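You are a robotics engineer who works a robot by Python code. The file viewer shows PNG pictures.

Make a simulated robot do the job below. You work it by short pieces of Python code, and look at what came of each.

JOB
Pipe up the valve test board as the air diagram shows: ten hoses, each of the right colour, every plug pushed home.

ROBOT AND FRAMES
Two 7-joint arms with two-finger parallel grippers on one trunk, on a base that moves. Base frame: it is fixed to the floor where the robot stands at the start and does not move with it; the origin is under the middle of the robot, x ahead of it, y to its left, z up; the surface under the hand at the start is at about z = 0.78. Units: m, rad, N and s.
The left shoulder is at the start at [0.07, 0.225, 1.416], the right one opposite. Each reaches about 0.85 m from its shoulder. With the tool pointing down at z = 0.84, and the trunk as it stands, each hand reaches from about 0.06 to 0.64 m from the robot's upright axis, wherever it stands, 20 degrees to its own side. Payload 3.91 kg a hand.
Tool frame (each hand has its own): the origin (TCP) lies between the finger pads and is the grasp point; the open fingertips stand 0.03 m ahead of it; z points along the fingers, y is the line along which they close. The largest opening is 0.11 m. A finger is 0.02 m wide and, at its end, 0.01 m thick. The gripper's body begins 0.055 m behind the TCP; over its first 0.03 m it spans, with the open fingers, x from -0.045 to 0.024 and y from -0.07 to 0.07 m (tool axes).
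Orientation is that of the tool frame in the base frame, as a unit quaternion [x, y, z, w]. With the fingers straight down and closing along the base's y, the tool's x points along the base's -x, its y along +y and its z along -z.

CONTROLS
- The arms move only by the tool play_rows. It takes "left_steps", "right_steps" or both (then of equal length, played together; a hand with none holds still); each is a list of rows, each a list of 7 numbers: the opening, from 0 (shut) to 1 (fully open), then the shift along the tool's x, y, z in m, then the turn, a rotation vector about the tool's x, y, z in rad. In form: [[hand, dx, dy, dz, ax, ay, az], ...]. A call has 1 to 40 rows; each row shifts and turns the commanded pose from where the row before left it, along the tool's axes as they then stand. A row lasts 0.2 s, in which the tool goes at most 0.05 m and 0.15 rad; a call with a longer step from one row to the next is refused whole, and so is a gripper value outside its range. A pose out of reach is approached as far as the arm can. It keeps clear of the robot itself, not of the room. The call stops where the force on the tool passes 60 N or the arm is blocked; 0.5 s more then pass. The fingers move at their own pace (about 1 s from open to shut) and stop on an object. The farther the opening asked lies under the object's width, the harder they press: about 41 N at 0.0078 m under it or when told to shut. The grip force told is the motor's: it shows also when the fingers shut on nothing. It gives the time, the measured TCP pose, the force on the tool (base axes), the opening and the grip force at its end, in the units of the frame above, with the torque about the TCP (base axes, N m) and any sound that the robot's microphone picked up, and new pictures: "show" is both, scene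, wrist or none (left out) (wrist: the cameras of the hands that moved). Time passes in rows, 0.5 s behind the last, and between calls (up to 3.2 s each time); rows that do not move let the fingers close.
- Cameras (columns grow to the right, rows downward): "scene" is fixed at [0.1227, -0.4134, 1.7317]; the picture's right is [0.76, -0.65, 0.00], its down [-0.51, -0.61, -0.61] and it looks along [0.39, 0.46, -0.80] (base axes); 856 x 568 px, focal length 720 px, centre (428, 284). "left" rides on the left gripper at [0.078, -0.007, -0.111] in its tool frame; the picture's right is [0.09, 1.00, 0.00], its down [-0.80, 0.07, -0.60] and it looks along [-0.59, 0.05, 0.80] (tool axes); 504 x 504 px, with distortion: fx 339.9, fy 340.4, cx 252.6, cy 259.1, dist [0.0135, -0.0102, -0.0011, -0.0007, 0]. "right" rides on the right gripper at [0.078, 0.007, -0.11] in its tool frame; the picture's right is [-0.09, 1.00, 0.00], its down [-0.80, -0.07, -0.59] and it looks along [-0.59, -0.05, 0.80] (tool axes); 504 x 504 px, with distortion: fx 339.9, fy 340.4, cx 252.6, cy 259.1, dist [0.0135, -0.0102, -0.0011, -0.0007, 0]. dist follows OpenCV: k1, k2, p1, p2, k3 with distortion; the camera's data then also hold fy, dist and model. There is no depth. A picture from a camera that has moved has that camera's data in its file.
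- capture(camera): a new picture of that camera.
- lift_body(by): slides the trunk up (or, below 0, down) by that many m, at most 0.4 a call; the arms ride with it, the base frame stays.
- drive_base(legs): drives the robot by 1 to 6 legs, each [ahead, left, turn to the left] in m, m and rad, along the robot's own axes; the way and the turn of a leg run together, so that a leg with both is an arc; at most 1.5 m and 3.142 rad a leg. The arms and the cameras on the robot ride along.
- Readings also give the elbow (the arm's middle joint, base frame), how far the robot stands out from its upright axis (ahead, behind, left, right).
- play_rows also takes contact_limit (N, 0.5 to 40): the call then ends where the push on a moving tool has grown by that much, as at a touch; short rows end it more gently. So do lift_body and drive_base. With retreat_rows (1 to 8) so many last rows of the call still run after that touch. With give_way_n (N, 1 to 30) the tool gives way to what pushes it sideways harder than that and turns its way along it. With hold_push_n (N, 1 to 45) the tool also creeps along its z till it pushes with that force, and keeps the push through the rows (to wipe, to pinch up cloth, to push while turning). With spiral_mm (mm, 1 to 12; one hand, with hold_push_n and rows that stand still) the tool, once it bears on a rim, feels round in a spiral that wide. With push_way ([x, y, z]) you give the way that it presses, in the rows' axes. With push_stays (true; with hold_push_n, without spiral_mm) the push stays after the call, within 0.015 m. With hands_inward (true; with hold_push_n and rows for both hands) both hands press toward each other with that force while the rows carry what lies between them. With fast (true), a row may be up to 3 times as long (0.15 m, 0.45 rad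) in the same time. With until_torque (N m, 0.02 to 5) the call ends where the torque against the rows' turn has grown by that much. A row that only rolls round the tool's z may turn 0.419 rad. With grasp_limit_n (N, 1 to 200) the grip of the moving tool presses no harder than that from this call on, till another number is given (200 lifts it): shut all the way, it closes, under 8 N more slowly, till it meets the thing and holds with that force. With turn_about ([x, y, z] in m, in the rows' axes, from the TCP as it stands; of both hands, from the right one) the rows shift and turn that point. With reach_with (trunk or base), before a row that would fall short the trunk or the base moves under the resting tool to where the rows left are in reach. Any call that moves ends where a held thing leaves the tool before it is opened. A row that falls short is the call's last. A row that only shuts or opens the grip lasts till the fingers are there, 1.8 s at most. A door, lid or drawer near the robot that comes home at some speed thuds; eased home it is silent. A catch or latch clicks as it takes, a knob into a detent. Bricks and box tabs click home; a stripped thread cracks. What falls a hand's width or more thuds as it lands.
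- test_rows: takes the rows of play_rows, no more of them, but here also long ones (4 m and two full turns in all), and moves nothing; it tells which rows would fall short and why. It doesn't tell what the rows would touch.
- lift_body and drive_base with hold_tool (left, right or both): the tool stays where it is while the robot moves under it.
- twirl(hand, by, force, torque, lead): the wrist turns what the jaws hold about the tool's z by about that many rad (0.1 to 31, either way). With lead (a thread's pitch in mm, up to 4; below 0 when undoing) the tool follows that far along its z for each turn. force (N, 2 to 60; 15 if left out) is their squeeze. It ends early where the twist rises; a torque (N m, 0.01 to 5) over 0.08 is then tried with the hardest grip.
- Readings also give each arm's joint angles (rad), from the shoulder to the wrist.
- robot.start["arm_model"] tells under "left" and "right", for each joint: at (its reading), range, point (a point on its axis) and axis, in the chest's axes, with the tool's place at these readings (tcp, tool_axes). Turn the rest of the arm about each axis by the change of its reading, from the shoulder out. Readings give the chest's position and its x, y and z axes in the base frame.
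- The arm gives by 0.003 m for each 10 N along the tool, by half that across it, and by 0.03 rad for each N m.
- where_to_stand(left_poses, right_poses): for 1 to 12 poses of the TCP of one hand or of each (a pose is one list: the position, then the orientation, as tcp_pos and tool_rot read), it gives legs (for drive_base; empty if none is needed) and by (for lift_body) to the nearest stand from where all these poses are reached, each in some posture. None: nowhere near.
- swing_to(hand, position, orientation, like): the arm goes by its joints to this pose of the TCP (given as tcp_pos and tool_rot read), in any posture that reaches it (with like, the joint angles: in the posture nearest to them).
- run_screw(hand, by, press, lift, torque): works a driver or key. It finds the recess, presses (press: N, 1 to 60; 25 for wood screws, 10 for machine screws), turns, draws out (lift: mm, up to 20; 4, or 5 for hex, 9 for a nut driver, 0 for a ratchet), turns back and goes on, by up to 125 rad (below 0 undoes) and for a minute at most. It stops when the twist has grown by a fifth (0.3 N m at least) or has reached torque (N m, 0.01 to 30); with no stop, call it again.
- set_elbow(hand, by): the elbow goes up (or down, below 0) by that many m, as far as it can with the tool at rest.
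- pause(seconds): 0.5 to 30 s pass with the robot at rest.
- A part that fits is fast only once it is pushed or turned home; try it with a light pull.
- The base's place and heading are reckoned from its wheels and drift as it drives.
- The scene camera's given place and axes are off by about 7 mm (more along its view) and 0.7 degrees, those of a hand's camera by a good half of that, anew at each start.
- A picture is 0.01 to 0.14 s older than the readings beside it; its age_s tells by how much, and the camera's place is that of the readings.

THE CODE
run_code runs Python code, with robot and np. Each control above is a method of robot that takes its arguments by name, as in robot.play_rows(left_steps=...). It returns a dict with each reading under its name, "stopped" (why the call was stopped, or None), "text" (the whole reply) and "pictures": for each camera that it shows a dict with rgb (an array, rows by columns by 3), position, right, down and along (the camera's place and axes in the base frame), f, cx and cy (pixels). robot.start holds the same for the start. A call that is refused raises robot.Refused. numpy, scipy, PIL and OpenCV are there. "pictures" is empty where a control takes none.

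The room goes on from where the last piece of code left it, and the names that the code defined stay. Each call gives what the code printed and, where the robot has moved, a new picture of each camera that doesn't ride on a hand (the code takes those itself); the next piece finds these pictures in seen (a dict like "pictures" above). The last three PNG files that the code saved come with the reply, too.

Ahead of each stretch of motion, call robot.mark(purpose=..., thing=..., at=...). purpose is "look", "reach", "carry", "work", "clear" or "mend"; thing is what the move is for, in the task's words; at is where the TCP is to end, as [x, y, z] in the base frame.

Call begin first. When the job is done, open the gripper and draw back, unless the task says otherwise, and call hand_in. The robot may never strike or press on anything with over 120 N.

Request:
begin()

```text
The code runs in /workdir/runs/start0.
t: 0.0
left_tcp_pos: [0.4144, 0.3, 1.126]
left_tool_rot: [-0.001, 1.0, 0.0, -0.001]
left_wrist_force: [0.7, -0.1, 0.8]
left_ft_torque: [0.02, -0.02, 0.02]
left_opening: 0.11
left_grip_force: 0.1
left_joint angles: [-0.749, 2.26, 0.424, 2.072, -0.953, 0.222, 2.541]
left_elbow: [0.2205, 0.452, 1.5486]
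right_tcp_pos: [0.5186, -0.4328, 1.0179]
right_tool_rot: [0.0, 1.0, 0.0, -0.001]
right_wrist_force: [0.1, -0.4, -0.5]
right_ft_torque: [0.02, -0.05, -0.01]
right_opening: 0.1097
right_grip_force: 0.1
right_joint angles: [0.365, 0.206, 0.302, 1.384, 0.34, -1.805, -0.686]
right_elbow: [0.1908, -0.2914, 1.1482]
trunk travel left (down, up): [-0.911, 0.029]
robot x, y, heading: [0.0031, -0.002, 0.0]
stands out: [0.571, 0.265, 0.533, 0.503]
chest position: [0.0059, -0.0, 1.4156]
chest axes: [[1.0, 0.0, -0.0038], [0.0, 1.0, -0.0001], [0.0038, 0.0001, 1.0]]
at 0 s; pictures: scene
```

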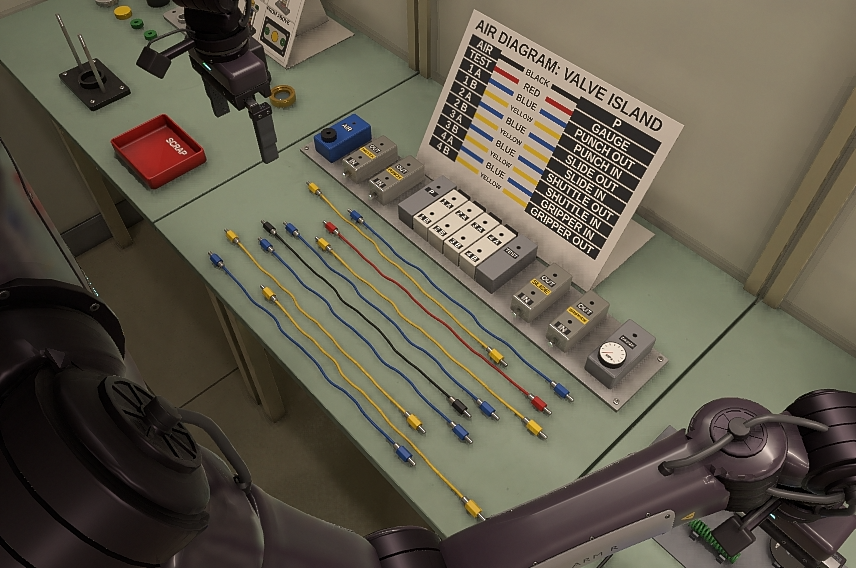

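```python
import cv2, json
from PIL import Image
print(robot.start.keys())
print(robot.start['arm_model'])
def save(name, rgb, box=None, s=1):
    im = Image.fromarray(np.asarray(rgb).astype(np.uint8))
    if box: im = im.crop(box)
    if s!=1: im = im.resize((int(im.width*s), int(im.height*s)), Image.LANCZOS)
    im.save(name)
sc = robot.capture(camera='scene')
print(sc.keys())
print(sc['text'])
L = robot.capture(camera='left'); R = robot.capture(camera='right')
ps = sc['pictures']['scene']; pl = L['pictures']['left']; pr = R['pictures']['right']
for p in (ps,pl,pr):
    print({k:v for k,v in p.items() if k!='rgb'})
save('diag.png', ps['rgb'], (400,0,700,300), 4)
save('l.png', pl['rgb'], None, 2)
save('r.png', pr['rgb'], None, 2)
```

```text
dict_keys(['stopped', 'text', 't', 'left_tcp_pos', 'left_tool_rot', 'left_wrist_force', 'left_ft_torque', 'left_opening', 'left_grip_force', 'left_joint angles', 'left_elbow', 'right_tcp_pos', 'right_tool_rot', 'right_wrist_force', 'right_ft_torque', 'right_opening', 'right_grip_force', 'right_joint angles', 'right_elbow', 'trunk travel left (down, up)', 'robot x, y, heading', 'stands out', 'chest position', 'chest axes', 'pictures', 'arm_model'])
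{'left': {'at': [-0.74892, 2.26038, 0.42464, 2.07136, -0.9526, 0.22235, 2.54102], 'range': [[-1.15192, 2.96706], [-0.40143, 2.56563], [-2.56563, 2.56563], [0.03491, 2.51327], [-1.46608, 1.46608], [-2.00713, 2.00713], [-3.00197, 3.00197]], 'point': [[0.0646, 0.1548, 0.0005], [0.0646, 0.2248, 0.0005], [0.1034, 0.2943, 0.0426], [0.2117, 0.451, 0.1331], [0.3902, 0.291, -0.0224], [0.4043, 0.3004, -0.0955], [0.4047, 0.3004, -0.1505]], 'axis': [[0.0, -1.0, -0.0001], [0.735, 0.0001, -0.6781], [-0.4314, -0.7715, -0.4677], [-0.1739, 0.5798, -0.796], [-0.8033, -0.5511, -0.2259], [-0.565, 0.8251, -0.0037], [-0.0067, 0.0, 1.0]], 'slides': [False, False, False, False, False, False, False], 'tcp': [0.4056, 0.3004, -0.2855], 'tool_axes': [[-1.0, 0.0001, -0.0067], [0.0001, 1.0, 0.0], [0.0067, 0.0, -1.0]]}, 'right': {'at': [0.36425, 0.20508, 0.30124, 1.3844, 0.33964, -1.8038, -0.68591], 'range': [[-1.15192, 2.96706], [-0.40143, 2.56563], [-2.56563, 2.56563], [0.03491, 2.51327], [-1.46608, 1.46608], [-2.00713, 2.00713], [-3.00197, 3.00197]], 'point': [[0.0646, -0.1552, 0.0004], [0.0646, -0.2252, 0.0004], [0.0963, -0.2435, -0.0818], [0.1877, -0.2921, -0.2656], [0.4534, -0.3871, -0.2213], [0.5098, -0.4333, -0.2036], [0.5101, -0.4333, -0.2586]], 'axis': [[0.0, -1.0, -0.0001], [-0.9331, 0.0, -0.3597], [0.3522, -0.2036, -0.9135], [-0.3469, -0.9349, 0.0746], [0.1851, -0.1462, -0.9718], [-0.6334, -0.7738, -0.0042], [0.0065, 0.0001, -1.0]], 'slides': [False, False, False, False, False, False, False], 'tcp': [0.511, -0.4333, -0.3936], 'tool_axes': [[-1.0, 0.0, -0.0065], [0.0, 1.0, 0.0001], [0.0065, 0.0001, -1.0]]}}
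dict_keys(['stopped', 'text', 'taken', 'pictures'])
taken
{'position': array([ 0.1227, -0.4134,  1.7317]), 'right': array([ 0.7639, -0.6453,  0.    ]), 'down': array([-0.5131, -0.6075, -0.6064]), 'along': array([ 0.3913,  0.4632, -0.7952]), 'f': 719.8, 'cx': 428.0, 'cy': 284.0, 'age_s': 0.063}
{'position': array([0.3377, 0.2931, 1.239 ]), 'right': array([-8.620e-02,  9.962e-01, -2.000e-04]), 'down': array([0.8019, 0.0695, 0.5933]), 'along': array([ 0.5911,  0.051 , -0.805 ]), 'f': 339.9, 'cx': 252.6, 'cy': 259.1, 'fy': 340.4, 'dist': array([ 0.0135, -0.0102, -0.0011, -0.0007,  0.    ]), 'model': 'radial', 'age_s': 0.034}
{'position': array([ 0.4417, -0.425 ,  1.1289]), 'right': array([8.830e-02, 9.961e-01, 8.000e-04]), 'down': array([ 0.801 , -0.0716,  0.5943]), 'along': array([ 0.592 , -0.0519, -0.8042]), 'f': 339.9, 'cx': 252.6, 'cy': 259.1, 'fy': 340.4, 'dist': array([ 0.0135, -0.0102, -0.0011, -0.0007,  0.    ]), 'model': 'radial', 'age_s': 0.03}
at 0 s; pictures: diag.png, l.png, r.png
```

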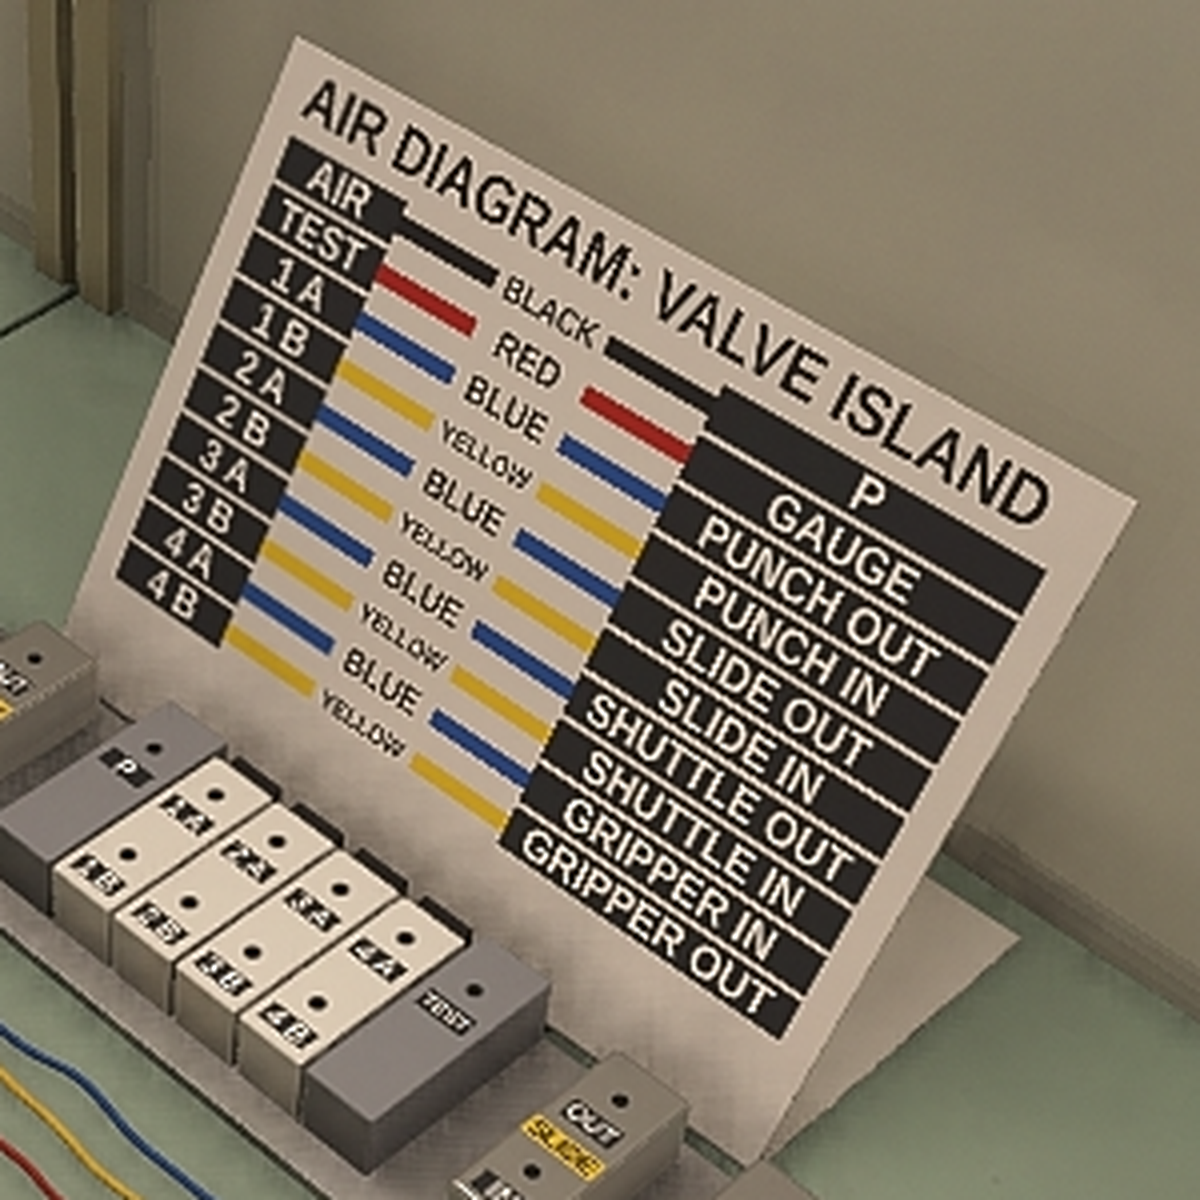

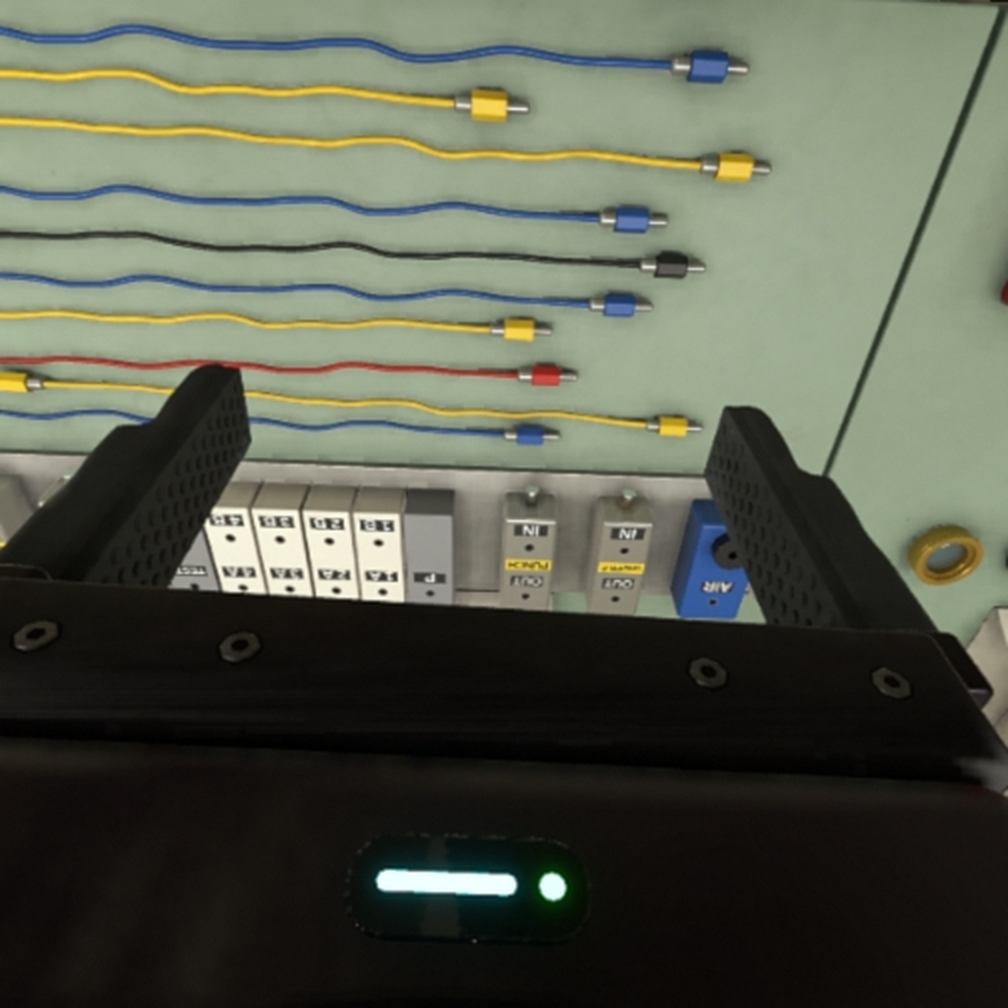

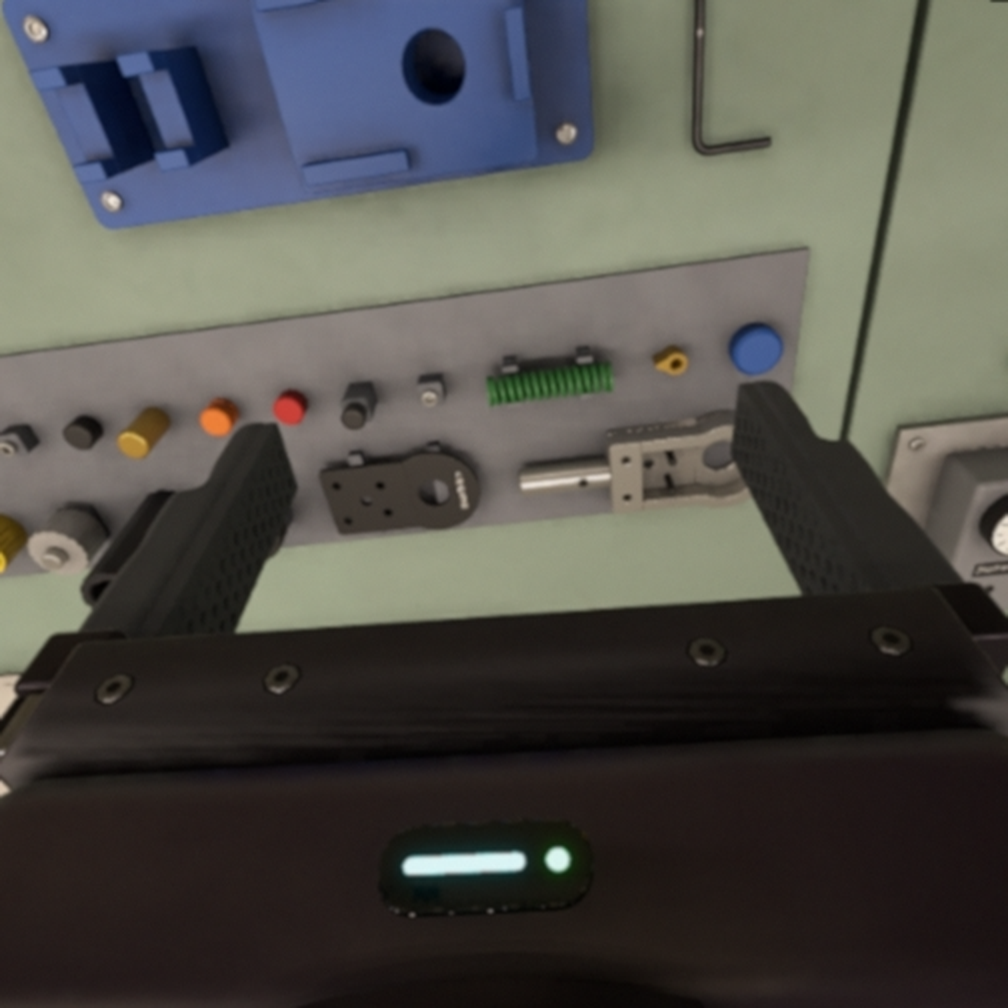

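```python
save('a.png', ps['rgb'], (295,100,475,260), 6)
save('b.png', ps['rgb'], (460,230,680,420), 5)
save('c.png', pl['rgb'], (220,10,400,190), 6)
```

```text
at 0 s; pictures: a.png, b.png, c.png
```

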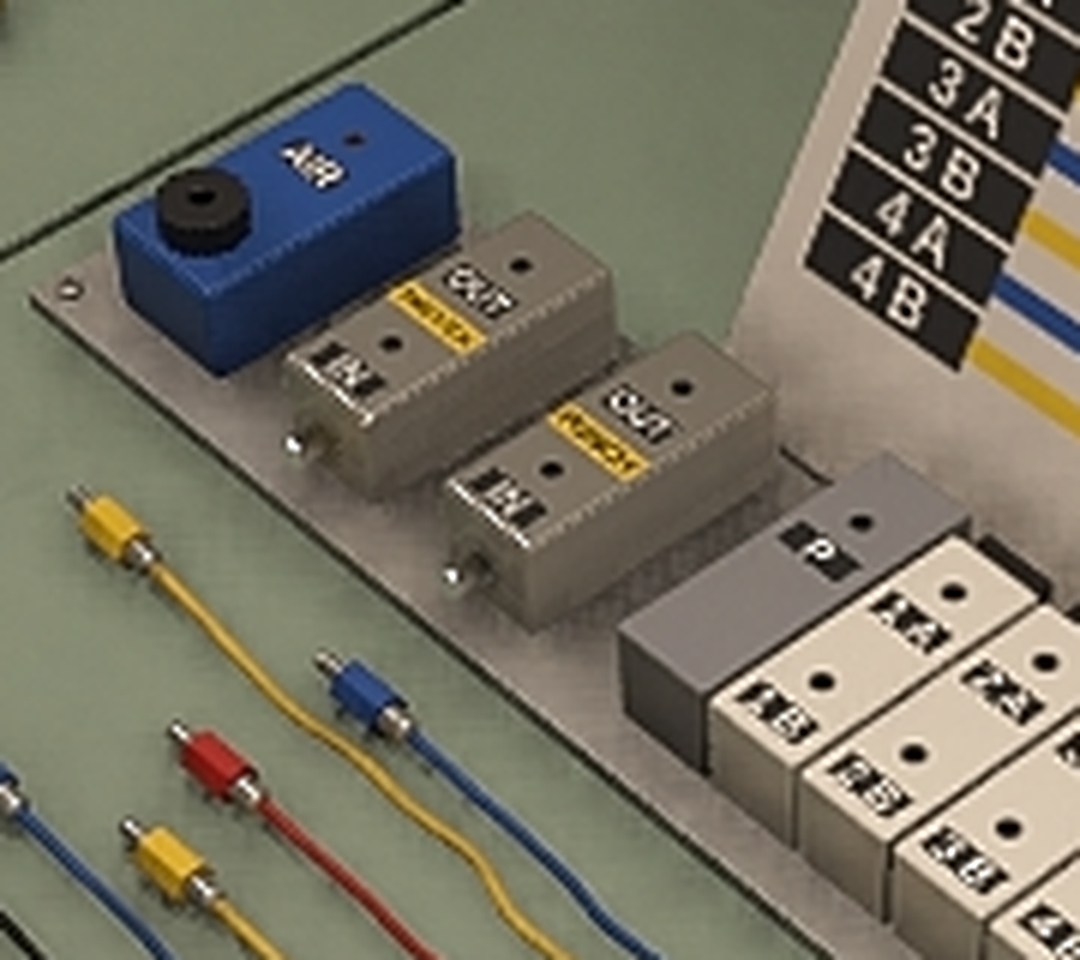

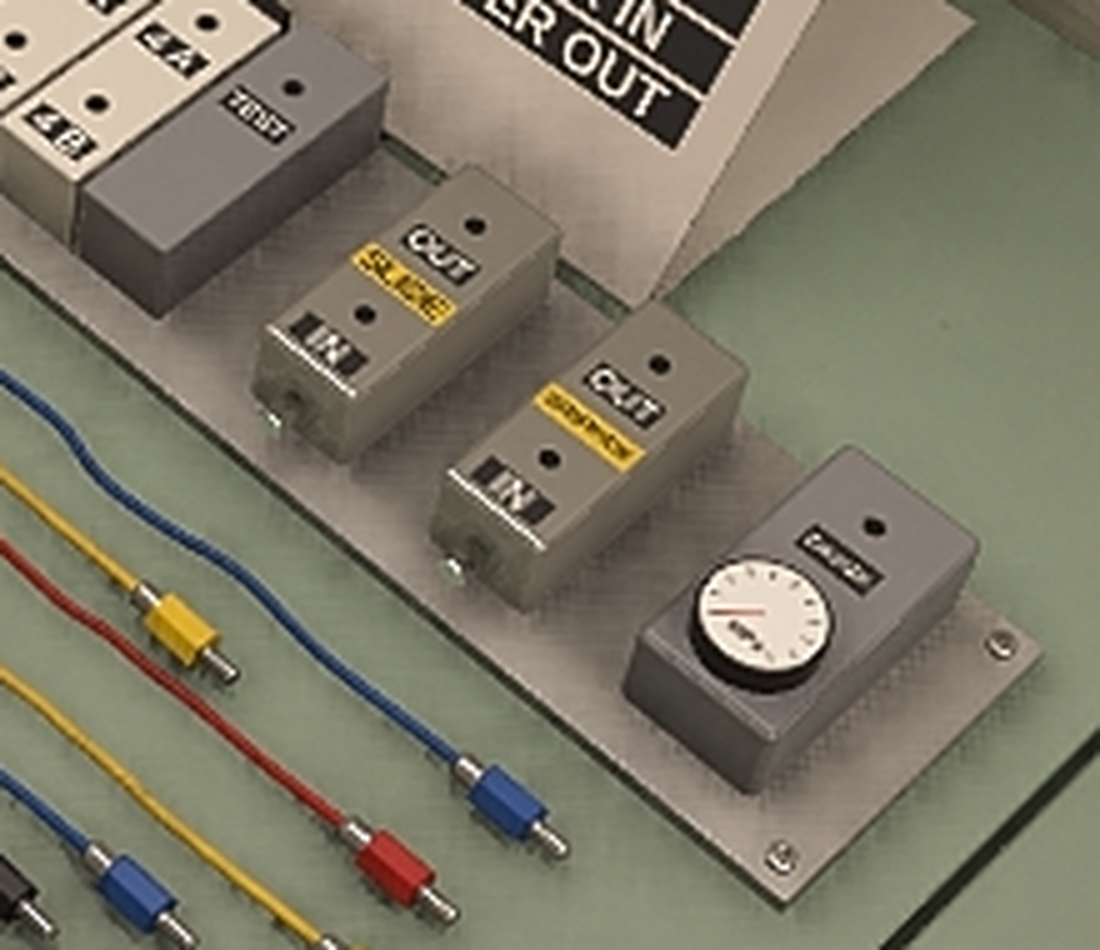

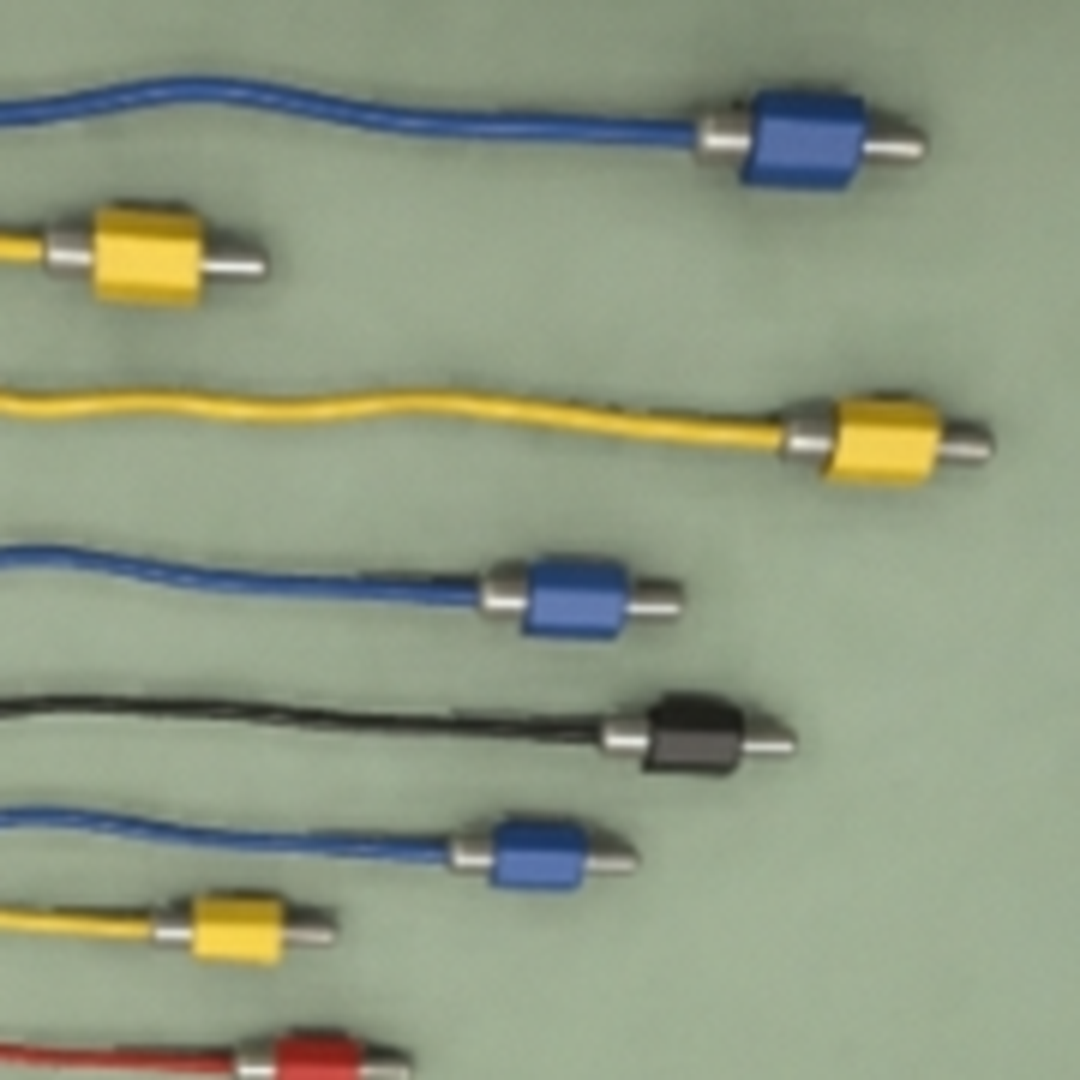

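```python
from scipy.spatial.transform import Rotation as Rot
def ray(p, u, v):
    if 'dist' in p:
        K = np.array([[p['f'],0,p['cx']],[0,p['fy'],p['cy']],[0,0,1]])
        xy = cv2.undistortPoints(np.array([[[u,v]]],float), K, np.array(p['dist']))[0,0]
    else:
        xy = np.array([(u-p['cx'])/p['f'], (v-p['cy'])/p['f']])
    d = xy[0]*np.array(p['right'])+xy[1]*np.array(p['down'])+np.array(p['along'])
    return np.array(p['position']), d/np.linalg.norm(d)
def onz(p,u,v,z):
    o,d = ray(p,u,v); return o+d*(z-o[2])/d[2]
def proj(p,X):
    X=np.atleast_2d(X)-np.array(p['position'])
    c=np.stack([X@np.array(p['right']),X@np.array(p['down']),X@np.array(p['along'])],1)
    if 'dist' in p:
        K = np.array([[p['f'],0,p['cx']],[0,p['fy'],p['cy']],[0,0,1]])
        return cv2.projectPoints(c.reshape(-1,1,3),np.zeros(3),np.zeros(3),K,np.array(p['dist']))[0].reshape(-1,2)
    return np.stack([p['cx']+p['f']*c[:,0]/c[:,2], p['cy']+p['f']*c[:,1]/c[:,2]],1)
def tri(obs):
    A=np.zeros((3,3));b=np.zeros(3)
    rs=[ray(*o) for o in obs]
    for o,d in rs:
        M=np.eye(3)-np.outer(d,d);A+=M;b+=M@o
    X=np.linalg.solve(A,b)
    return X,[np.linalg.norm(np.cross(X-o,d)) for o,d in rs]
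np.set_printoptions(precision=4,suppress=True,linewidth=160)
def dark(p,u,v,r=3):
    g=p['rgb'].astype(float).mean(2)
    for _ in range(3):
        ui,vi=int(round(u)),int(round(v))
        w=g[vi-r:vi+r+1,ui-r:ui+r+1]
        bg=np.percentile(w,70); m=np.clip(bg-w-0.15*(bg-w.min()),0,None)
        yy,xx=np.mgrid[vi-r:vi+r+1,ui-r:ui+r+1]
        u,v=(m*xx).sum()/m.sum(),(m*yy).sum()/m.sum()
    return u,v
S={'AIR':(295+353/6,100+139/6),'SHOUT':(295+521/6,100+264/6),'SHIN':(295+391/6,100+344/6),'PUOUT':(295+682/6,100+388/6),'PUIN':(295+551/6,100+469/6),
'P':(295+861/6,100+523/6),'1A':(295+953/6,100+592/6),'1B':(295+821/6,100+681/6),'2A':(295+1045/6,100+662/6),'2B':(295+913/6,100+753/6),'3B':(295+1008/6,100+828/6),
'3A':(400+340/4,888/4),'4A':(460+206/5,230+22/5),'4B':(460+96/5,230+103/5),'TEST':(460+293/5,230+88/5),'SLOUT':(460+475/5,230+225/5),'SLIN':(460+365/5,230+314/5),
'GROUT':(460+659/5,230+364/5),'GRIN':(460+549/5,230+459/5),'GAUGE':(460+875/5,230+526/5)}
S={k:dark(ps,v[0]-.5,v[1]-.5) for k,v in S.items()}
Lp={'AIR':(712/2,602/2),'SHOUT':(618/2,599/2),'SHIN':(624/2,550/2),'PUOUT':(525/2,596/2),'PUIN':(529/2,547/2),'P':(430/2,593/2),'1A':(383/2,592/2),'1B':(379/2,542/2),'2A':(336/2,590/2),'2B':(329/2,541/2),'3A':(289/2,588/2),'3B':(279/2,539/2),'4A':(243/2,587/2),'4B':(230/2,537/2)}
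Lp={k:dark(pl,v[0]-.5,v[1]-.5,3) for k,v in Lp.items()}
for k in Lp:
    X,e=tri([(ps,*S[k]),(pl,*Lp[k])]); print(k,X,np.array(e))
for k in S: print(k, np.array(S[k]), onz(ps,*S[k],0.82))
```

```text
AIR [0.7043 0.4933 0.8338] [0. 0.]
SHOUT [0.7091 0.4144 0.8325] [0.0002 0.0002]
SHIN [0.6579 0.4119 0.833 ] [0.0002 0.0002]
PUOUT [0.7136 0.3414 0.8312] [0.0001 0.0001]
PUIN [0.662  0.3389 0.8321] [0.0001 0.0001]
P [0.7181 0.2641 0.8303] [0.0003 0.0003]
1A [0.7201 0.2258 0.8301] [0.0004 0.0004]
1B [0.6686 0.2236 0.8304] [0. 0.]
2A [0.722  0.1883 0.83  ] [0.0003 0.0003]
2B [0.6706 0.1862 0.8303] [0.0001 0.0001]
3A [0.7252 0.1507 0.8323] [0.002 0.002]
3B [0.6727 0.1488 0.8297] [0. 0.]
4A [0.7276 0.1135 0.8317] [0.002 0.002]
4B [0.6747 0.1113 0.8294] [0.0002 0.0002]
AIR [353.546 122.858] [0.7132 0.5073 0.82  ]
SHOUT [381.3068 143.7948] [0.7174 0.426  0.82  ]
SHIN [359.7645 156.8304] [0.6653 0.4236 0.82  ]
PUOUT [408.1922 164.2452] [0.721  0.3509 0.82  ]
PUIN [386.4584 177.7909] [0.6691 0.3489 0.82  ]
P [438.0903 186.6974] [0.7252 0.2721 0.82  ]
1A [453.4442 198.264 ] [0.7273 0.2332 0.82  ]
1B [431.4966 213.1406] [0.675 0.231 0.82 ]
2A [468.7717 209.9525] [0.729  0.1951 0.82  ]
2B [446.8317 225.1437] [0.6769 0.1931 0.82  ]
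3B [462.6232 237.6624] [0.6786 0.1548 0.82  ]
3A [484.6078 221.9231] [0.7309 0.1571 0.82  ]
4A [500.9174 234.0963] [0.7331 0.1192 0.82  ]
4B [478.9127 250.3187] [0.6807 0.1168 0.82  ]
TEST [518.141  247.1135] [0.7351 0.08   0.82  ]
SLOUT [554.561  274.7859] [0.7389 0.0005 0.82  ]
SLIN [532.5115 292.464 ] [ 0.6865 -0.0016  0.82  ]
GROUT [591.4627 302.5086] [ 0.7429 -0.0749  0.82  ]
GRIN [569.4117 321.3187] [ 0.6904 -0.0771  0.82  ]
GAUGE [634.3676 334.9615] [ 0.7471 -0.1576  0.82  ]
at 0 s; pictures: none, as the robot has not moved
```

```python
save('a.png', ps['rgb'], (195,170,385,320), 6)
save('b.png', ps['rgb'], (380,335,590,530), 5)
# orthographic top view of scene
def ortho(p,z,x0,x1,y0,y1,res=0.001):
    xs=np.arange(x1,x0,-res); ys=np.arange(y1,y0,-res)
    Y,X=np.meshgrid(ys,xs)
    uv=proj(p,np.stack([X.ravel(),Y.ravel(),np.full(X.size,z)],1)).astype(np.float32)
    return cv2.remap(p['rgb'],uv[:,0].reshape(X.shape),uv[:,1].reshape(X.shape),cv2.INTER_CUBIC)
def grid(im,x0,x1,y0,y1,res=0.001,st=0.05):
    im=im.copy()
    for x in np.arange(np.ceil(x0/st)*st,x1,st):
        r=int(round((x1-x)/res)); cv2.line(im,(0,r),(12,r),(255,255,255),1); cv2.putText(im,'%.2f'%x,(14,r+4),0,0.4,(255,255,255),1)
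    for y in np.arange(np.ceil(y0/st)*st,y1,st):
        c=int(round((y1-y)/res)); cv2.line(im,(c,0),(c,12),(255,255,255),1); cv2.putText(im,'%.2f'%y,(c-14,24),0,0.4,(255,255,255),1)
    return im
save('c.png',grid(ortho(ps,0.787,0.2,0.95,-0.35,0.7,0.0008),0.2,0.95,-0.35,0.7,0.0008))
```

```text
at 0 s; pictures: a.png, b.png, c.png
```

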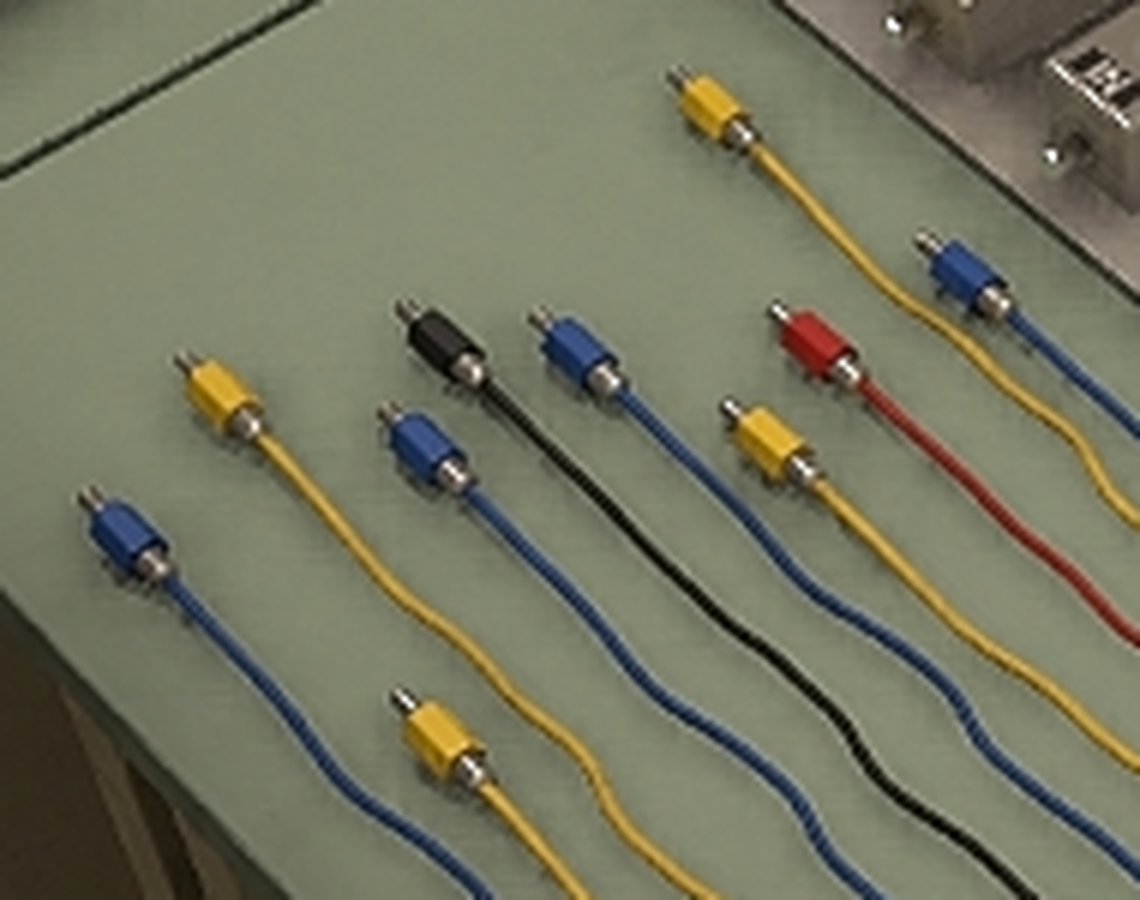

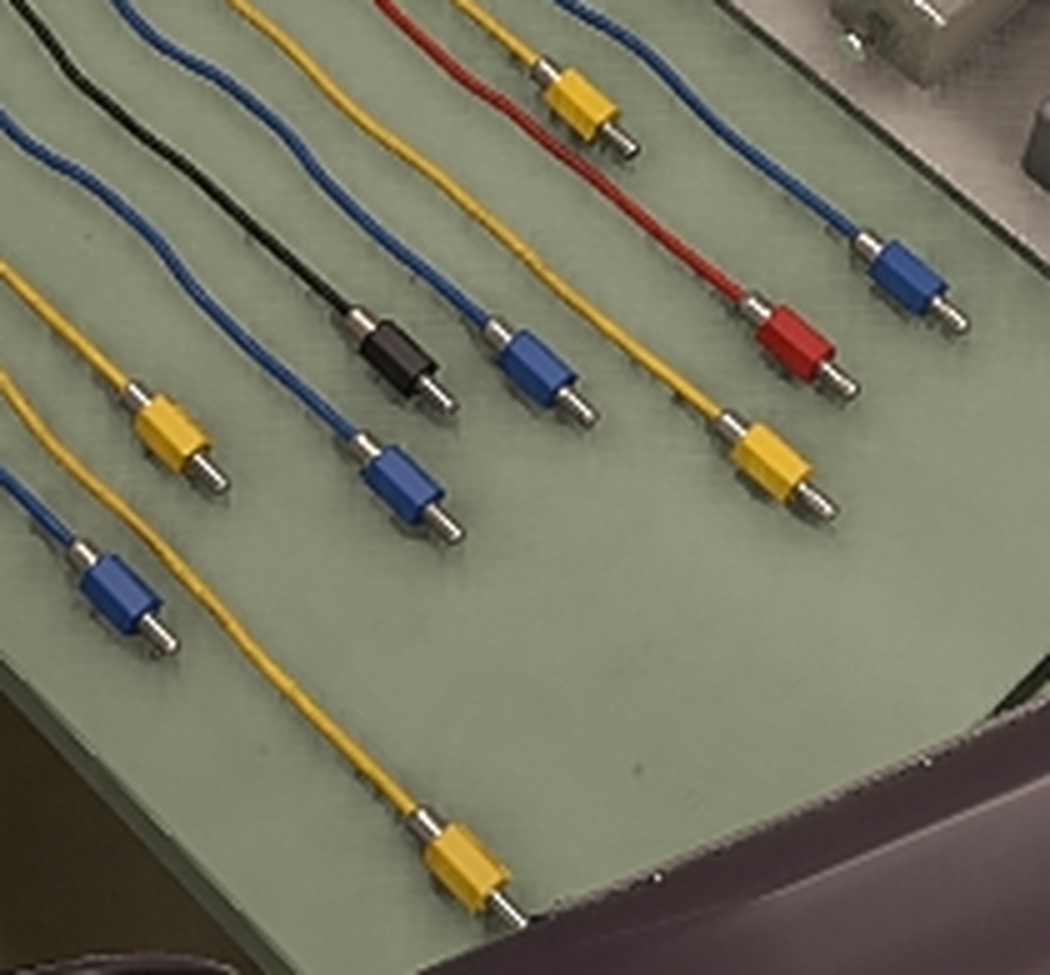

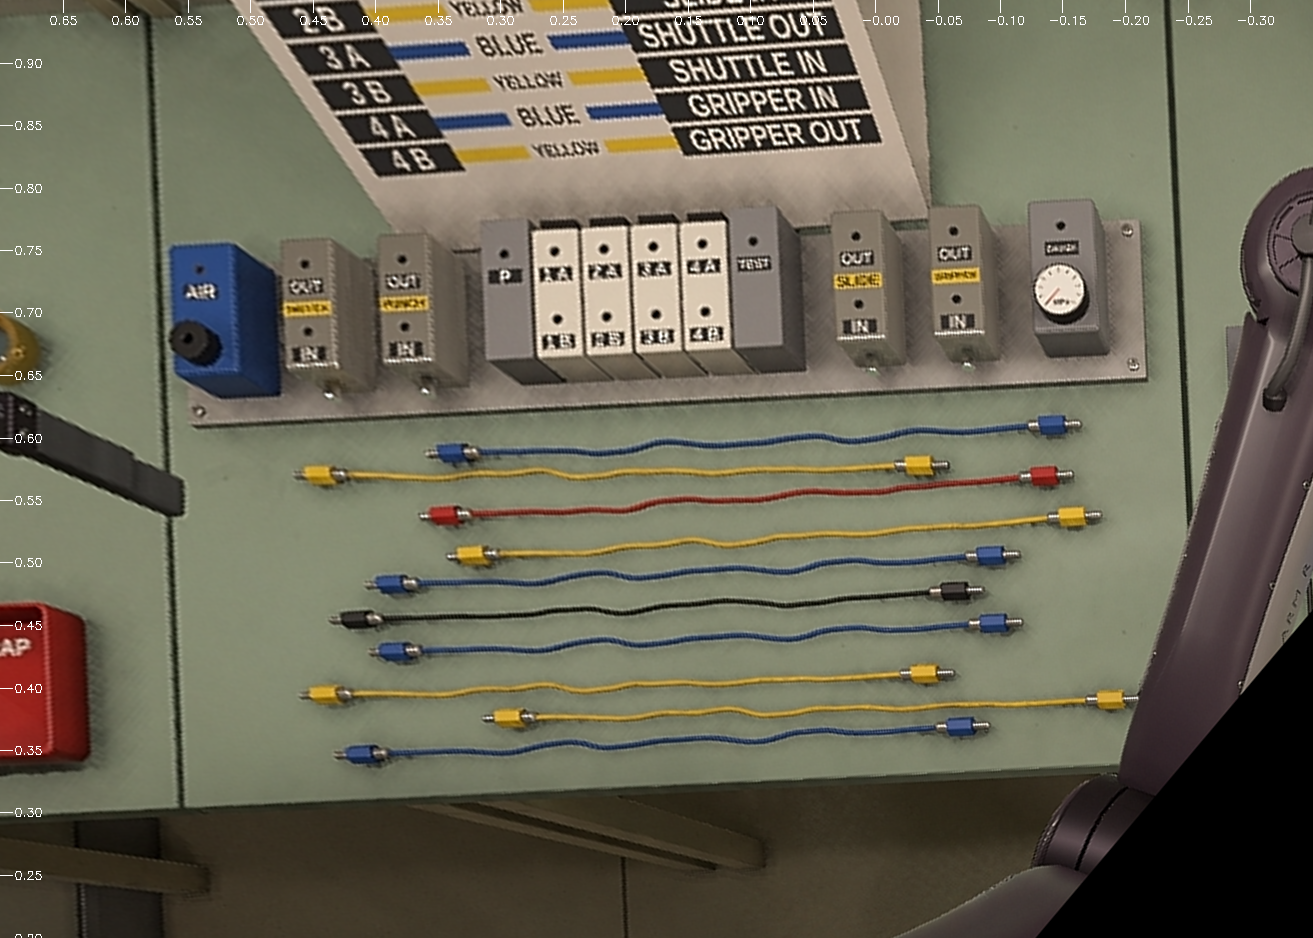

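```python
# plug body centres (scene px), left ends and right ends, rows from far to near
cols=['blue','yellow','red','yellow','blue','black','blue','yellow','yellow','blue']
aL=[(965,277),(712,105),(817,343),(770,441),(579,353),(445,346),(427,448),(221,398),(444,738),(129,537)]
aR=[(907,276),(581,104),(795,342),(771,461),(537,368),(396,358),(403,484),(171,432),(467,866),(120,594)]
lL=[(530,435),(673,426),(545,375),(519,329),(620,305),(672,265),(631,218),(734,166),(489,105),(708,66)]
PL=[];PR=[]
for i in range(10):
    u=(195+aL[i][0]/6-.5,170+aL[i][1]/6-.5); w=(lL[i][0]/2-.5,lL[i][1]/2-.5)
    X,e=tri([(ps,*u),(pl,*w)]); PL.append(X)
    r=onz(ps,380+aR[i][0]/5-.5,335+aR[i][1]/5-.5,0.788); PR.append(r)
    print(i,cols[i],X,np.round(e[0],4),onz(ps,*u,0.788),r,np.linalg.norm(r-onz(ps,*u,0.788)))
# plug size from the left camera (plug 8)
z=0.79
f=lambda a,b: onz(pl,220+a/6-.5,10+b/6-.5,z)
print('ferrule',np.linalg.norm(f(45,252)-f(95,255)),'body',np.linalg.norm(f(95,255)-f(202,260)),'stem',np.linalg.norm(f(202,260)-f(270,262)),'w',np.linalg.norm(f(148,207)-f(148,305)),'stemd',np.linalg.norm(f(230,243)-f(230,281)))
# card
bl=onz(ps,400+65/4,645/4,0.78); br=onz(ps,460+645/5,230+310/5,0.78); bb=onz(ps,460+975/5,230+20/5,0.78)
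print(bl,br,bb)
for h in (0.95,1.0,1.05,1.1): print(h,onz(ps,400+297/4,35/4,h),onz(ps,400+1137/4,500/4,h))
AM=robot.start['arm_model']
def fk(side,q,all=False):
    m=AM[side]; Rm=np.eye(3); t=np.zeros(3); pts=[];axs=[]
    for i in range(7):
        a=np.array(m['axis'][i]); a=a/np.linalg.norm(a); p=np.array(m['point'][i])
        pts.append(Rm@p+t); axs.append(Rm@a)
        Ri=Rot.from_rotvec(a*(q[i]-m['at'][i])).as_matrix()
        t=Rm@(p-Ri@p)+t; Rm=Rm@Ri
    P=Rm@np.array(m['tcp'])+t; O=Rm@np.array(m['tool_axes']).T
    return (P,O,np.array(pts),np.array(axs)) if all else (P,O)
for s in ('left','right'):
    P,O,pts,axs=fk(s,np.zeros(7),True); print(s,P,'\n',O,'\n',pts,'\n',axs)
```

```text
0 blue [0.5849 0.3322 0.7936] 0.0006 [0.587  0.3363 0.788 ] [ 0.6104 -0.1414  0.788 ] 0.478324653982528
1 yellow [0.5666 0.4354 0.7974] 0.0005 [0.5705 0.4437 0.788 ] [ 0.5777 -0.0357  0.788 ] 0.4794342719853341
2 red [0.5356 0.3375 0.7955] 0.0006 [0.5382 0.3432 0.788 ] [ 0.5694 -0.1354  0.788 ] 0.4796255139100345
3 yellow [0.5042 0.3162 0.7947] 0.0009 [0.506  0.3212 0.788 ] [ 0.5369 -0.1577  0.788 ] 0.4798924710789103
4 blue [0.4826 0.3813 0.7926] 0.0014 [0.4829 0.3849 0.788 ] [ 0.5059 -0.0928  0.788 ] 0.47825781785405574
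5 black [0.455  0.4101 0.7908] 0.0014 [0.4545 0.4125 0.788 ] [ 0.4767 -0.0639  0.788 ] 0.47685546936056233
6 blue [0.429  0.3781 0.7932] 0.0014 [0.4293 0.3825 0.788 ] [ 0.4516 -0.0951  0.788 ] 0.478078230550994
7 yellow [0.3953 0.4338 0.7913] 0.0023 [0.394  0.4372 0.788 ] [ 0.4114 -0.0398  0.788 ] 0.477293586176763
8 yellow [0.3773 0.2874 0.7926] 0.0019 [0.3767 0.2911 0.788 ] [ 0.3908 -0.1888  0.788 ] 0.48010843094619304
9 blue [0.3488 0.4061 0.79  ] 0.0022 [0.3472 0.4087 0.788 ] [ 0.3688 -0.069   0.788 ] 0.4781346416797256
ferrule 0.009397979002133489 body 0.020152370059153466 stem 0.012825447607550639 w 0.015725274941937362 stemd 0.006114499985182981
[0.7642 0.3808 0.78  ] [ 0.7831 -0.043   0.78  ] [ 0.9667 -0.0319  0.78  ]
0.95 [1.0061 0.4942 0.95  ] [1.0408 0.0212 0.95  ]
1.0 [0.9496 0.4362 1.    ] [ 0.982  -0.0066  1.    ]
1.05 [0.8931 0.3781 1.05  ] [ 0.9233 -0.0344  1.05  ]
1.1 [0.8366 0.32   1.1   ] [ 0.8646 -0.0622  1.1   ]
left [ 0.0677  0.2248 -0.8495] 
 [[-1.     -0.0001  0.0037]
 [-0.0001  1.      0.0002]
 [-0.0037  0.0002 -1.    ]] 
 [[ 0.0646  0.1548  0.0005]
 [ 0.0646  0.2248  0.0005]
 [ 0.0649  0.2248 -0.0895]
 [ 0.0857  0.2248 -0.2994]
 [ 0.0667  0.2248 -0.5845]
 [ 0.067   0.2248 -0.6595]
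 [ 0.0672  0.2248 -0.7145]] 
 [[ 0.     -1.     -0.0001]
 [ 1.      0.      0.0038]
 [-0.0038 -0.0001  1.    ]
 [ 0.     -1.     -0.0001]
 [ 1.      0.0001  0.0037]
 [ 0.     -1.     -0.0001]
 [-0.0037 -0.0002  1.    ]]
right [ 0.0678 -0.2251 -0.8495] 
 [[-1.      0.0001  0.0037]
 [ 0.0001  1.      0.0001]
 [-0.0037  0.0001 -1.    ]] 
 [[ 0.0646 -0.1552  0.0004]
 [ 0.0646 -0.2252  0.0004]
 [ 0.0649 -0.2252 -0.0896]
 [ 0.0858 -0.2252 -0.2995]
 [ 0.0669 -0.2251 -0.5845]
 [ 0.0672 -0.2251 -0.6595]
 [ 0.0673 -0.2251 -0.7145]] 
 [[ 0.     -1.     -0.0001]
 [-1.     -0.     -0.0037]
 [ 0.0037  0.0001 -1.    ]
 [-0.0001 -1.     -0.0001]
 [-1.      0.0002 -0.0038]
 [-0.0001 -1.     -0.0001]
 [ 0.0037  0.0001 -1.    ]]
at 0 s; pictures: none, as the robot has not moved
```

```python
from scipy.optimize import least_squares
ez=np.array([0,0,1.])
def R_grasp(s,th):
    s=np.array([s[0],s[1],0.]); s/=np.linalg.norm(s)
    z=s*np.sin(th)-ez*np.cos(th); x=s*np.cos(th)+ez*np.sin(th)
    return np.stack([x,np.cross(z,x),z],1)
def R_ins(side,phi,th):
    sg=1 if side=='left' else -1
    l=np.array([-np.sin(phi),sg*np.cos(phi),0])
    z=-l*np.cos(th)-ez*np.sin(th); x=l*np.sin(th)-ez*np.cos(th)
    return np.stack([x,np.cross(z,x),z],1)
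RNG=np.array(AM['left']['range'])
def ik(side,P,O,q0,w=0.003,qn=None):
    qn=q0 if qn is None else qn
    def res(q):
        p,o=fk(side,q)
        return np.r_[p-P,0.3*Rot.from_matrix(o@O.T).as_rotvec(),w*(q-qn)]
    r=least_squares(res,np.clip(q0,RNG[:,0]+.06,RNG[:,1]-.06),bounds=(RNG[:,0]+.05,RNG[:,1]-.05),max_nfev=60)
    return r.x,np.linalg.norm(r.fun[:6])
ports0={k:onz(ps,*S[k],0.83) for k in S}
th=np.radians(48)
qn=np.array([0.3,0.6,0.,1.4,0,0,0.])
def trial(bx,by,cz,phi,verbose=True):
    C=np.array([bx+0.003,by,cz])
    for side,PP,sv in (('left',PL,np.array([-0.05,1,0])),('right',PR,np.array([0.05,-1,0]))):
        O=R_grasp(sv,th)
        for i in (0,1,3,7,8,9):
            P=np.array([PP[i][0],PP[i][1],0.788])-0.025*O[:,2]
            q,e=ik(side,P-C,O,qn); pts=fk(side,q,True)[2]+C
            print(side,'g',i,q.round(2),round(e,4),'elb',pts[3].round(2),'j5',pts[4].round(2),'j6',pts[5].round(2))
        O=R_ins(side,phi,th)
        for k in (('AIR','SHIN','2A','TEST','4B') if side=='left' else ('P','1B','GAUGE','GRIN')):
            P=ports0[k]+0.01*ez-0.025*O[:,2]
            q,e=ik(side,P-C,O,qn); pts=fk(side,q,True)[2]+C
            print(side,k,q.round(2),round(e,4),'elb',pts[3].round(2),'j5',pts[4].round(2),'j6',pts[5].round(2))
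trial(0.0,0.16,1.22,np.radians(60))
```

```text
left g 0 [ 0.87 -0.06 -0.84  0.62 -0.42 -1.85 -0.59] 0.0001 elb [0.3  0.35 1.04] j5 [0.55 0.23 0.96] j6 [0.59 0.17 0.93]
left g 1 [ 0.7   0.22 -0.73  0.99 -0.51 -1.89 -0.63] 0.0001 elb [0.27 0.44 1.  ] j5 [0.53 0.33 0.96] j6 [0.57 0.28 0.93]
left g 3 [ 0.66  0.09 -1.    1.03 -0.01 -1.96 -0.84] 0.0319 elb [0.26 0.39 0.99] j5 [0.47 0.21 0.93] j6 [0.53 0.16 0.91]
left g 7 [ 0.24  0.62 -0.86  1.75 -0.   -1.96 -0.83] 0.0436 elb [0.14 0.55 0.98] j5 [0.34 0.35 0.93] j6 [0.4  0.3  0.92]
left g 8 [ 0.37  0.3  -1.08  1.51 -0.   -1.96 -0.65] 0.0905 elb [0.18 0.46 0.95] j5 [0.35 0.23 0.9 ] j6 [0.39 0.17 0.89]
left g 9 [ 0.15  0.66 -0.91  1.88 -0.   -1.96 -0.73] 0.0607 elb [0.12 0.56 0.98] j5 [0.3  0.34 0.92] j6 [0.34 0.28 0.91]
left AIR [ 0.73  0.54 -0.16  0.84 -1.03 -0.45  0.41] 0.0001 elb [0.26 0.54 1.04] j5 [0.53 0.61 1.03] j6 [0.58 0.57 1.  ]
left SHIN [ 0.48  0.53 -0.19  1.3  -1.   -0.55  0.67] 0.0001 elb [0.21 0.53 1.  ] j5 [0.49 0.54 1.03] j6 [0.53 0.49 1.  ]
left 2A [ 0.61 -0.08 -0.18  1.05 -0.42 -0.91  0.12] 0.0001 elb [0.26 0.36 0.99] j5 [0.54 0.3  0.99] j6 [0.6  0.26 1.  ]
left TEST [ 0.75 -0.28 -0.3   0.77 -0.13 -0.82  0.02] 0.0001 elb [0.28 0.3  1.02] j5 [0.54 0.18 1.  ] j6 [0.6  0.15 1.  ]
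left 4B [ 0.49 -0.16 -0.35  1.2  -0.22 -0.97  0.1 ] 0.0 elb [0.22 0.33 0.97] j5 [0.49 0.23 0.99] j6 [0.55 0.18 1.  ]
right g 0 [ 0.82  0.24 -0.82  0.82 -0.53 -1.71 -0.69] 0.0001 elb [ 0.29 -0.12  1.03] j5 [ 0.56 -0.03  0.97] j6 [0.6  0.02 0.93]
right g 1 [ 0.77  0.07 -0.84  0.87 -0.5  -1.88 -0.61] 0.0001 elb [ 0.29 -0.07  1.02] j5 [0.53 0.07 0.96] j6 [0.57 0.12 0.93]
right g 3 [ 0.54  0.39 -0.68  1.27 -0.55 -1.88 -0.68] 0.0001 elb [ 0.23 -0.17  0.99] j5 [ 0.49 -0.05  0.96] j6 [0.53 0.   0.93]
right g 7 [ 0.38  0.48 -1.04  1.64 -0.   -1.96 -0.81] 0.0541 elb [ 0.18 -0.19  0.97] j5 [0.36 0.03 0.92] j6 [0.4  0.09 0.91]
right g 8 [ 0.12  0.74 -0.7   1.86 -0.12 -1.96 -0.88] 0.0013 elb [ 0.11 -0.26  0.99] j5 [ 0.33 -0.08  0.95] j6 [ 0.38 -0.03  0.93]
right g 9 [ 0.25  0.63 -1.01  1.83 -0.   -1.96 -0.77] 0.0536 elb [ 0.14 -0.23  0.98] j5 [ 0.31 -0.    0.92] j6 [0.35 0.06 0.91]
right P [ 0.73 -0.3  -0.34  0.78 -0.09 -0.83  0.02] 0.0001 elb [0.27 0.03 1.02] j5 [0.53 0.15 1.  ] j6 [0.59 0.19 1.  ]
right 1B [ 0.49 -0.17 -0.38  1.19 -0.17 -0.97  0.09] 0.0 elb [ 0.22 -0.01  0.97] j5 [0.48 0.11 0.99] j6 [0.54 0.15 1.  ]
right GAUGE [ 0.86  0.42 -0.07  0.62 -0.95 -0.55  0.21] 0.0001 elb [ 0.29 -0.19  1.06] j5 [ 0.56 -0.28  1.02] j6 [ 0.62 -0.23  1.  ]
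right GRIN [ 0.55  0.45 -0.17  1.19 -0.97 -0.6   0.58] 0.0001 elb [ 0.23 -0.19  1.  ] j5 [ 0.51 -0.21  1.02] j6 [ 0.56 -0.15  1.  ]
at 0 s; pictures: none, as the robot has not moved
```

```python
import time
def ikm(side,P,O):
    best=None
    for q0 in ([0.3,0.6,0.,1.4,0,0,0.],[0.2,0.4,-0.6,1.0,-0.8,-1.2,-0.8],[0.0,1.4,0.3,1.5,-1.0,-0.5,0.5]):
        q,e=ik(side,P,O,np.array(q0),w=0.001)
        if best is None or e<best[1]-3e-4: best=(q,e)
    return best
def trial(bx,by,cz,phi,th):
    C=np.array([bx+0.003,by,cz]); out=[]
    for side,PP,sv in (('left',PL,np.array([-0.05,1,0])),('right',PR,np.array([0.05,-1,0]))):
        O=R_grasp(sv,th)
        for i in (0,3,8,9):
            P=np.array([PP[i][0],PP[i][1],0.788])-0.025*O[:,2]
            q,e=ikm(side,P-C,O); out.append('%s%d:%.0f'%(side[0],i,e*1000))
        O=R_ins(side,phi,th)
        for k in (('AIR','TEST','4B') if side=='left' else ('P','GAUGE')):
            P=ports0[k]+0.01*ez-0.025*O[:,2]
            q,e=ikm(side,P-C,O); out.append('%s:%.0f'%(k,e*1000))
    print(bx,cz,' '.join(out))
t0=time.time()
for bx in (0,0.08):
    for cz in (1.28,1.34,1.40):
        trial(bx,0.16,cz,np.radians(65),np.radians(46))
print(time.time()-t0)
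```

```text
0 1.28 l0:0 l3:0 l8:43 l9:21 AIR:0 TEST:0 4B:0 r0:0 r3:0 r8:0 r9:14 P:0 GAUGE:0
0 1.34 l0:27 l3:0 l8:0 l9:0 AIR:0 TEST:14 4B:0 r0:11 r3:0 r8:0 r9:0 P:15 GAUGE:0
0 1.4 l0:59 l3:16 l8:0 l9:0 AIR:9 TEST:47 4B:0 r0:44 r3:0 r8:0 r9:0 P:47 GAUGE:29
0.08 1.28 l0:0 l3:24 l8:62 l9:28 AIR:0 TEST:0 4B:0 r0:0 r3:0 r8:0 r9:25 P:0 GAUGE:0
0.08 1.34 l0:0 l3:0 l8:20 l9:0 AIR:0 TEST:0 4B:0 r0:0 r3:0 r8:0 r9:0 P:0 GAUGE:0
0.08 1.4 l0:12 l3:0 l8:0 l9:0 AIR:0 TEST:0 4B:0 r0:0 r3:0 r8:0 r9:0 P:0 GAUGE:0
24.657374382019043
at 0 s; pictures: none, as the robot has not moved
```

```python
im=(255*(ortho(ps,0.0,-0.2,1.2,-0.4,1.3,0.0015)/255.)**0.55).astype(np.uint8)
save('a.png',grid(im,-0.2,1.2,-0.4,1.3,0.0015,0.1))
save('b.png',(255*(ps['rgb']/255.)**0.55),(0,150,520,568),2.3)
save('c.png',(255*(ps['rgb']/255.)**0.55),(100,0,330,180),5)
def quat(O): return Rot.from_matrix(O).as_quat()
th=np.radians(43)
lp=[];rp=[]
for i in (0,3,8,9):
    O=R_grasp([-0.05,1,0],th); lp.append(list(np.array([*PL[i][:2],0.788])-0.025*O[:,2])+list(quat(O)))
    O=R_grasp([0.05,-1,0],th); rp.append(list(np.array([*PR[i][:2],0.788])-0.025*O[:,2])+list(quat(O)))
for a,b in (('AIR','P'),('TEST','GAUGE'),('PUOUT','1A'),('4B','GROUT')):
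    O=R_ins('left',np.radians(60),th); lp.append(list(ports0[a]+0.01*ez-0.025*O[:,2])+list(quat(O)))
    O=R_ins('right',np.radians(60),th); rp.append(list(ports0[b]+0.01*ez-0.025*O[:,2])+list(quat(O)))
r=robot.where_to_stand(left_poses=[[float(x) for x in p] for p in lp],right_poses=[[float(x) for x in p] for p in rp]); print(r)
```

```text
{'stopped': None, 'text': 'legs: [[0.075, 0.15, 0.0]]\nby: -0.3', 'legs': [[0.075, 0.15, 0.0]], 'by': -0.3, 'pictures': {}}
at 0 s; pictures: scene, a.png, b.png, c.png
```

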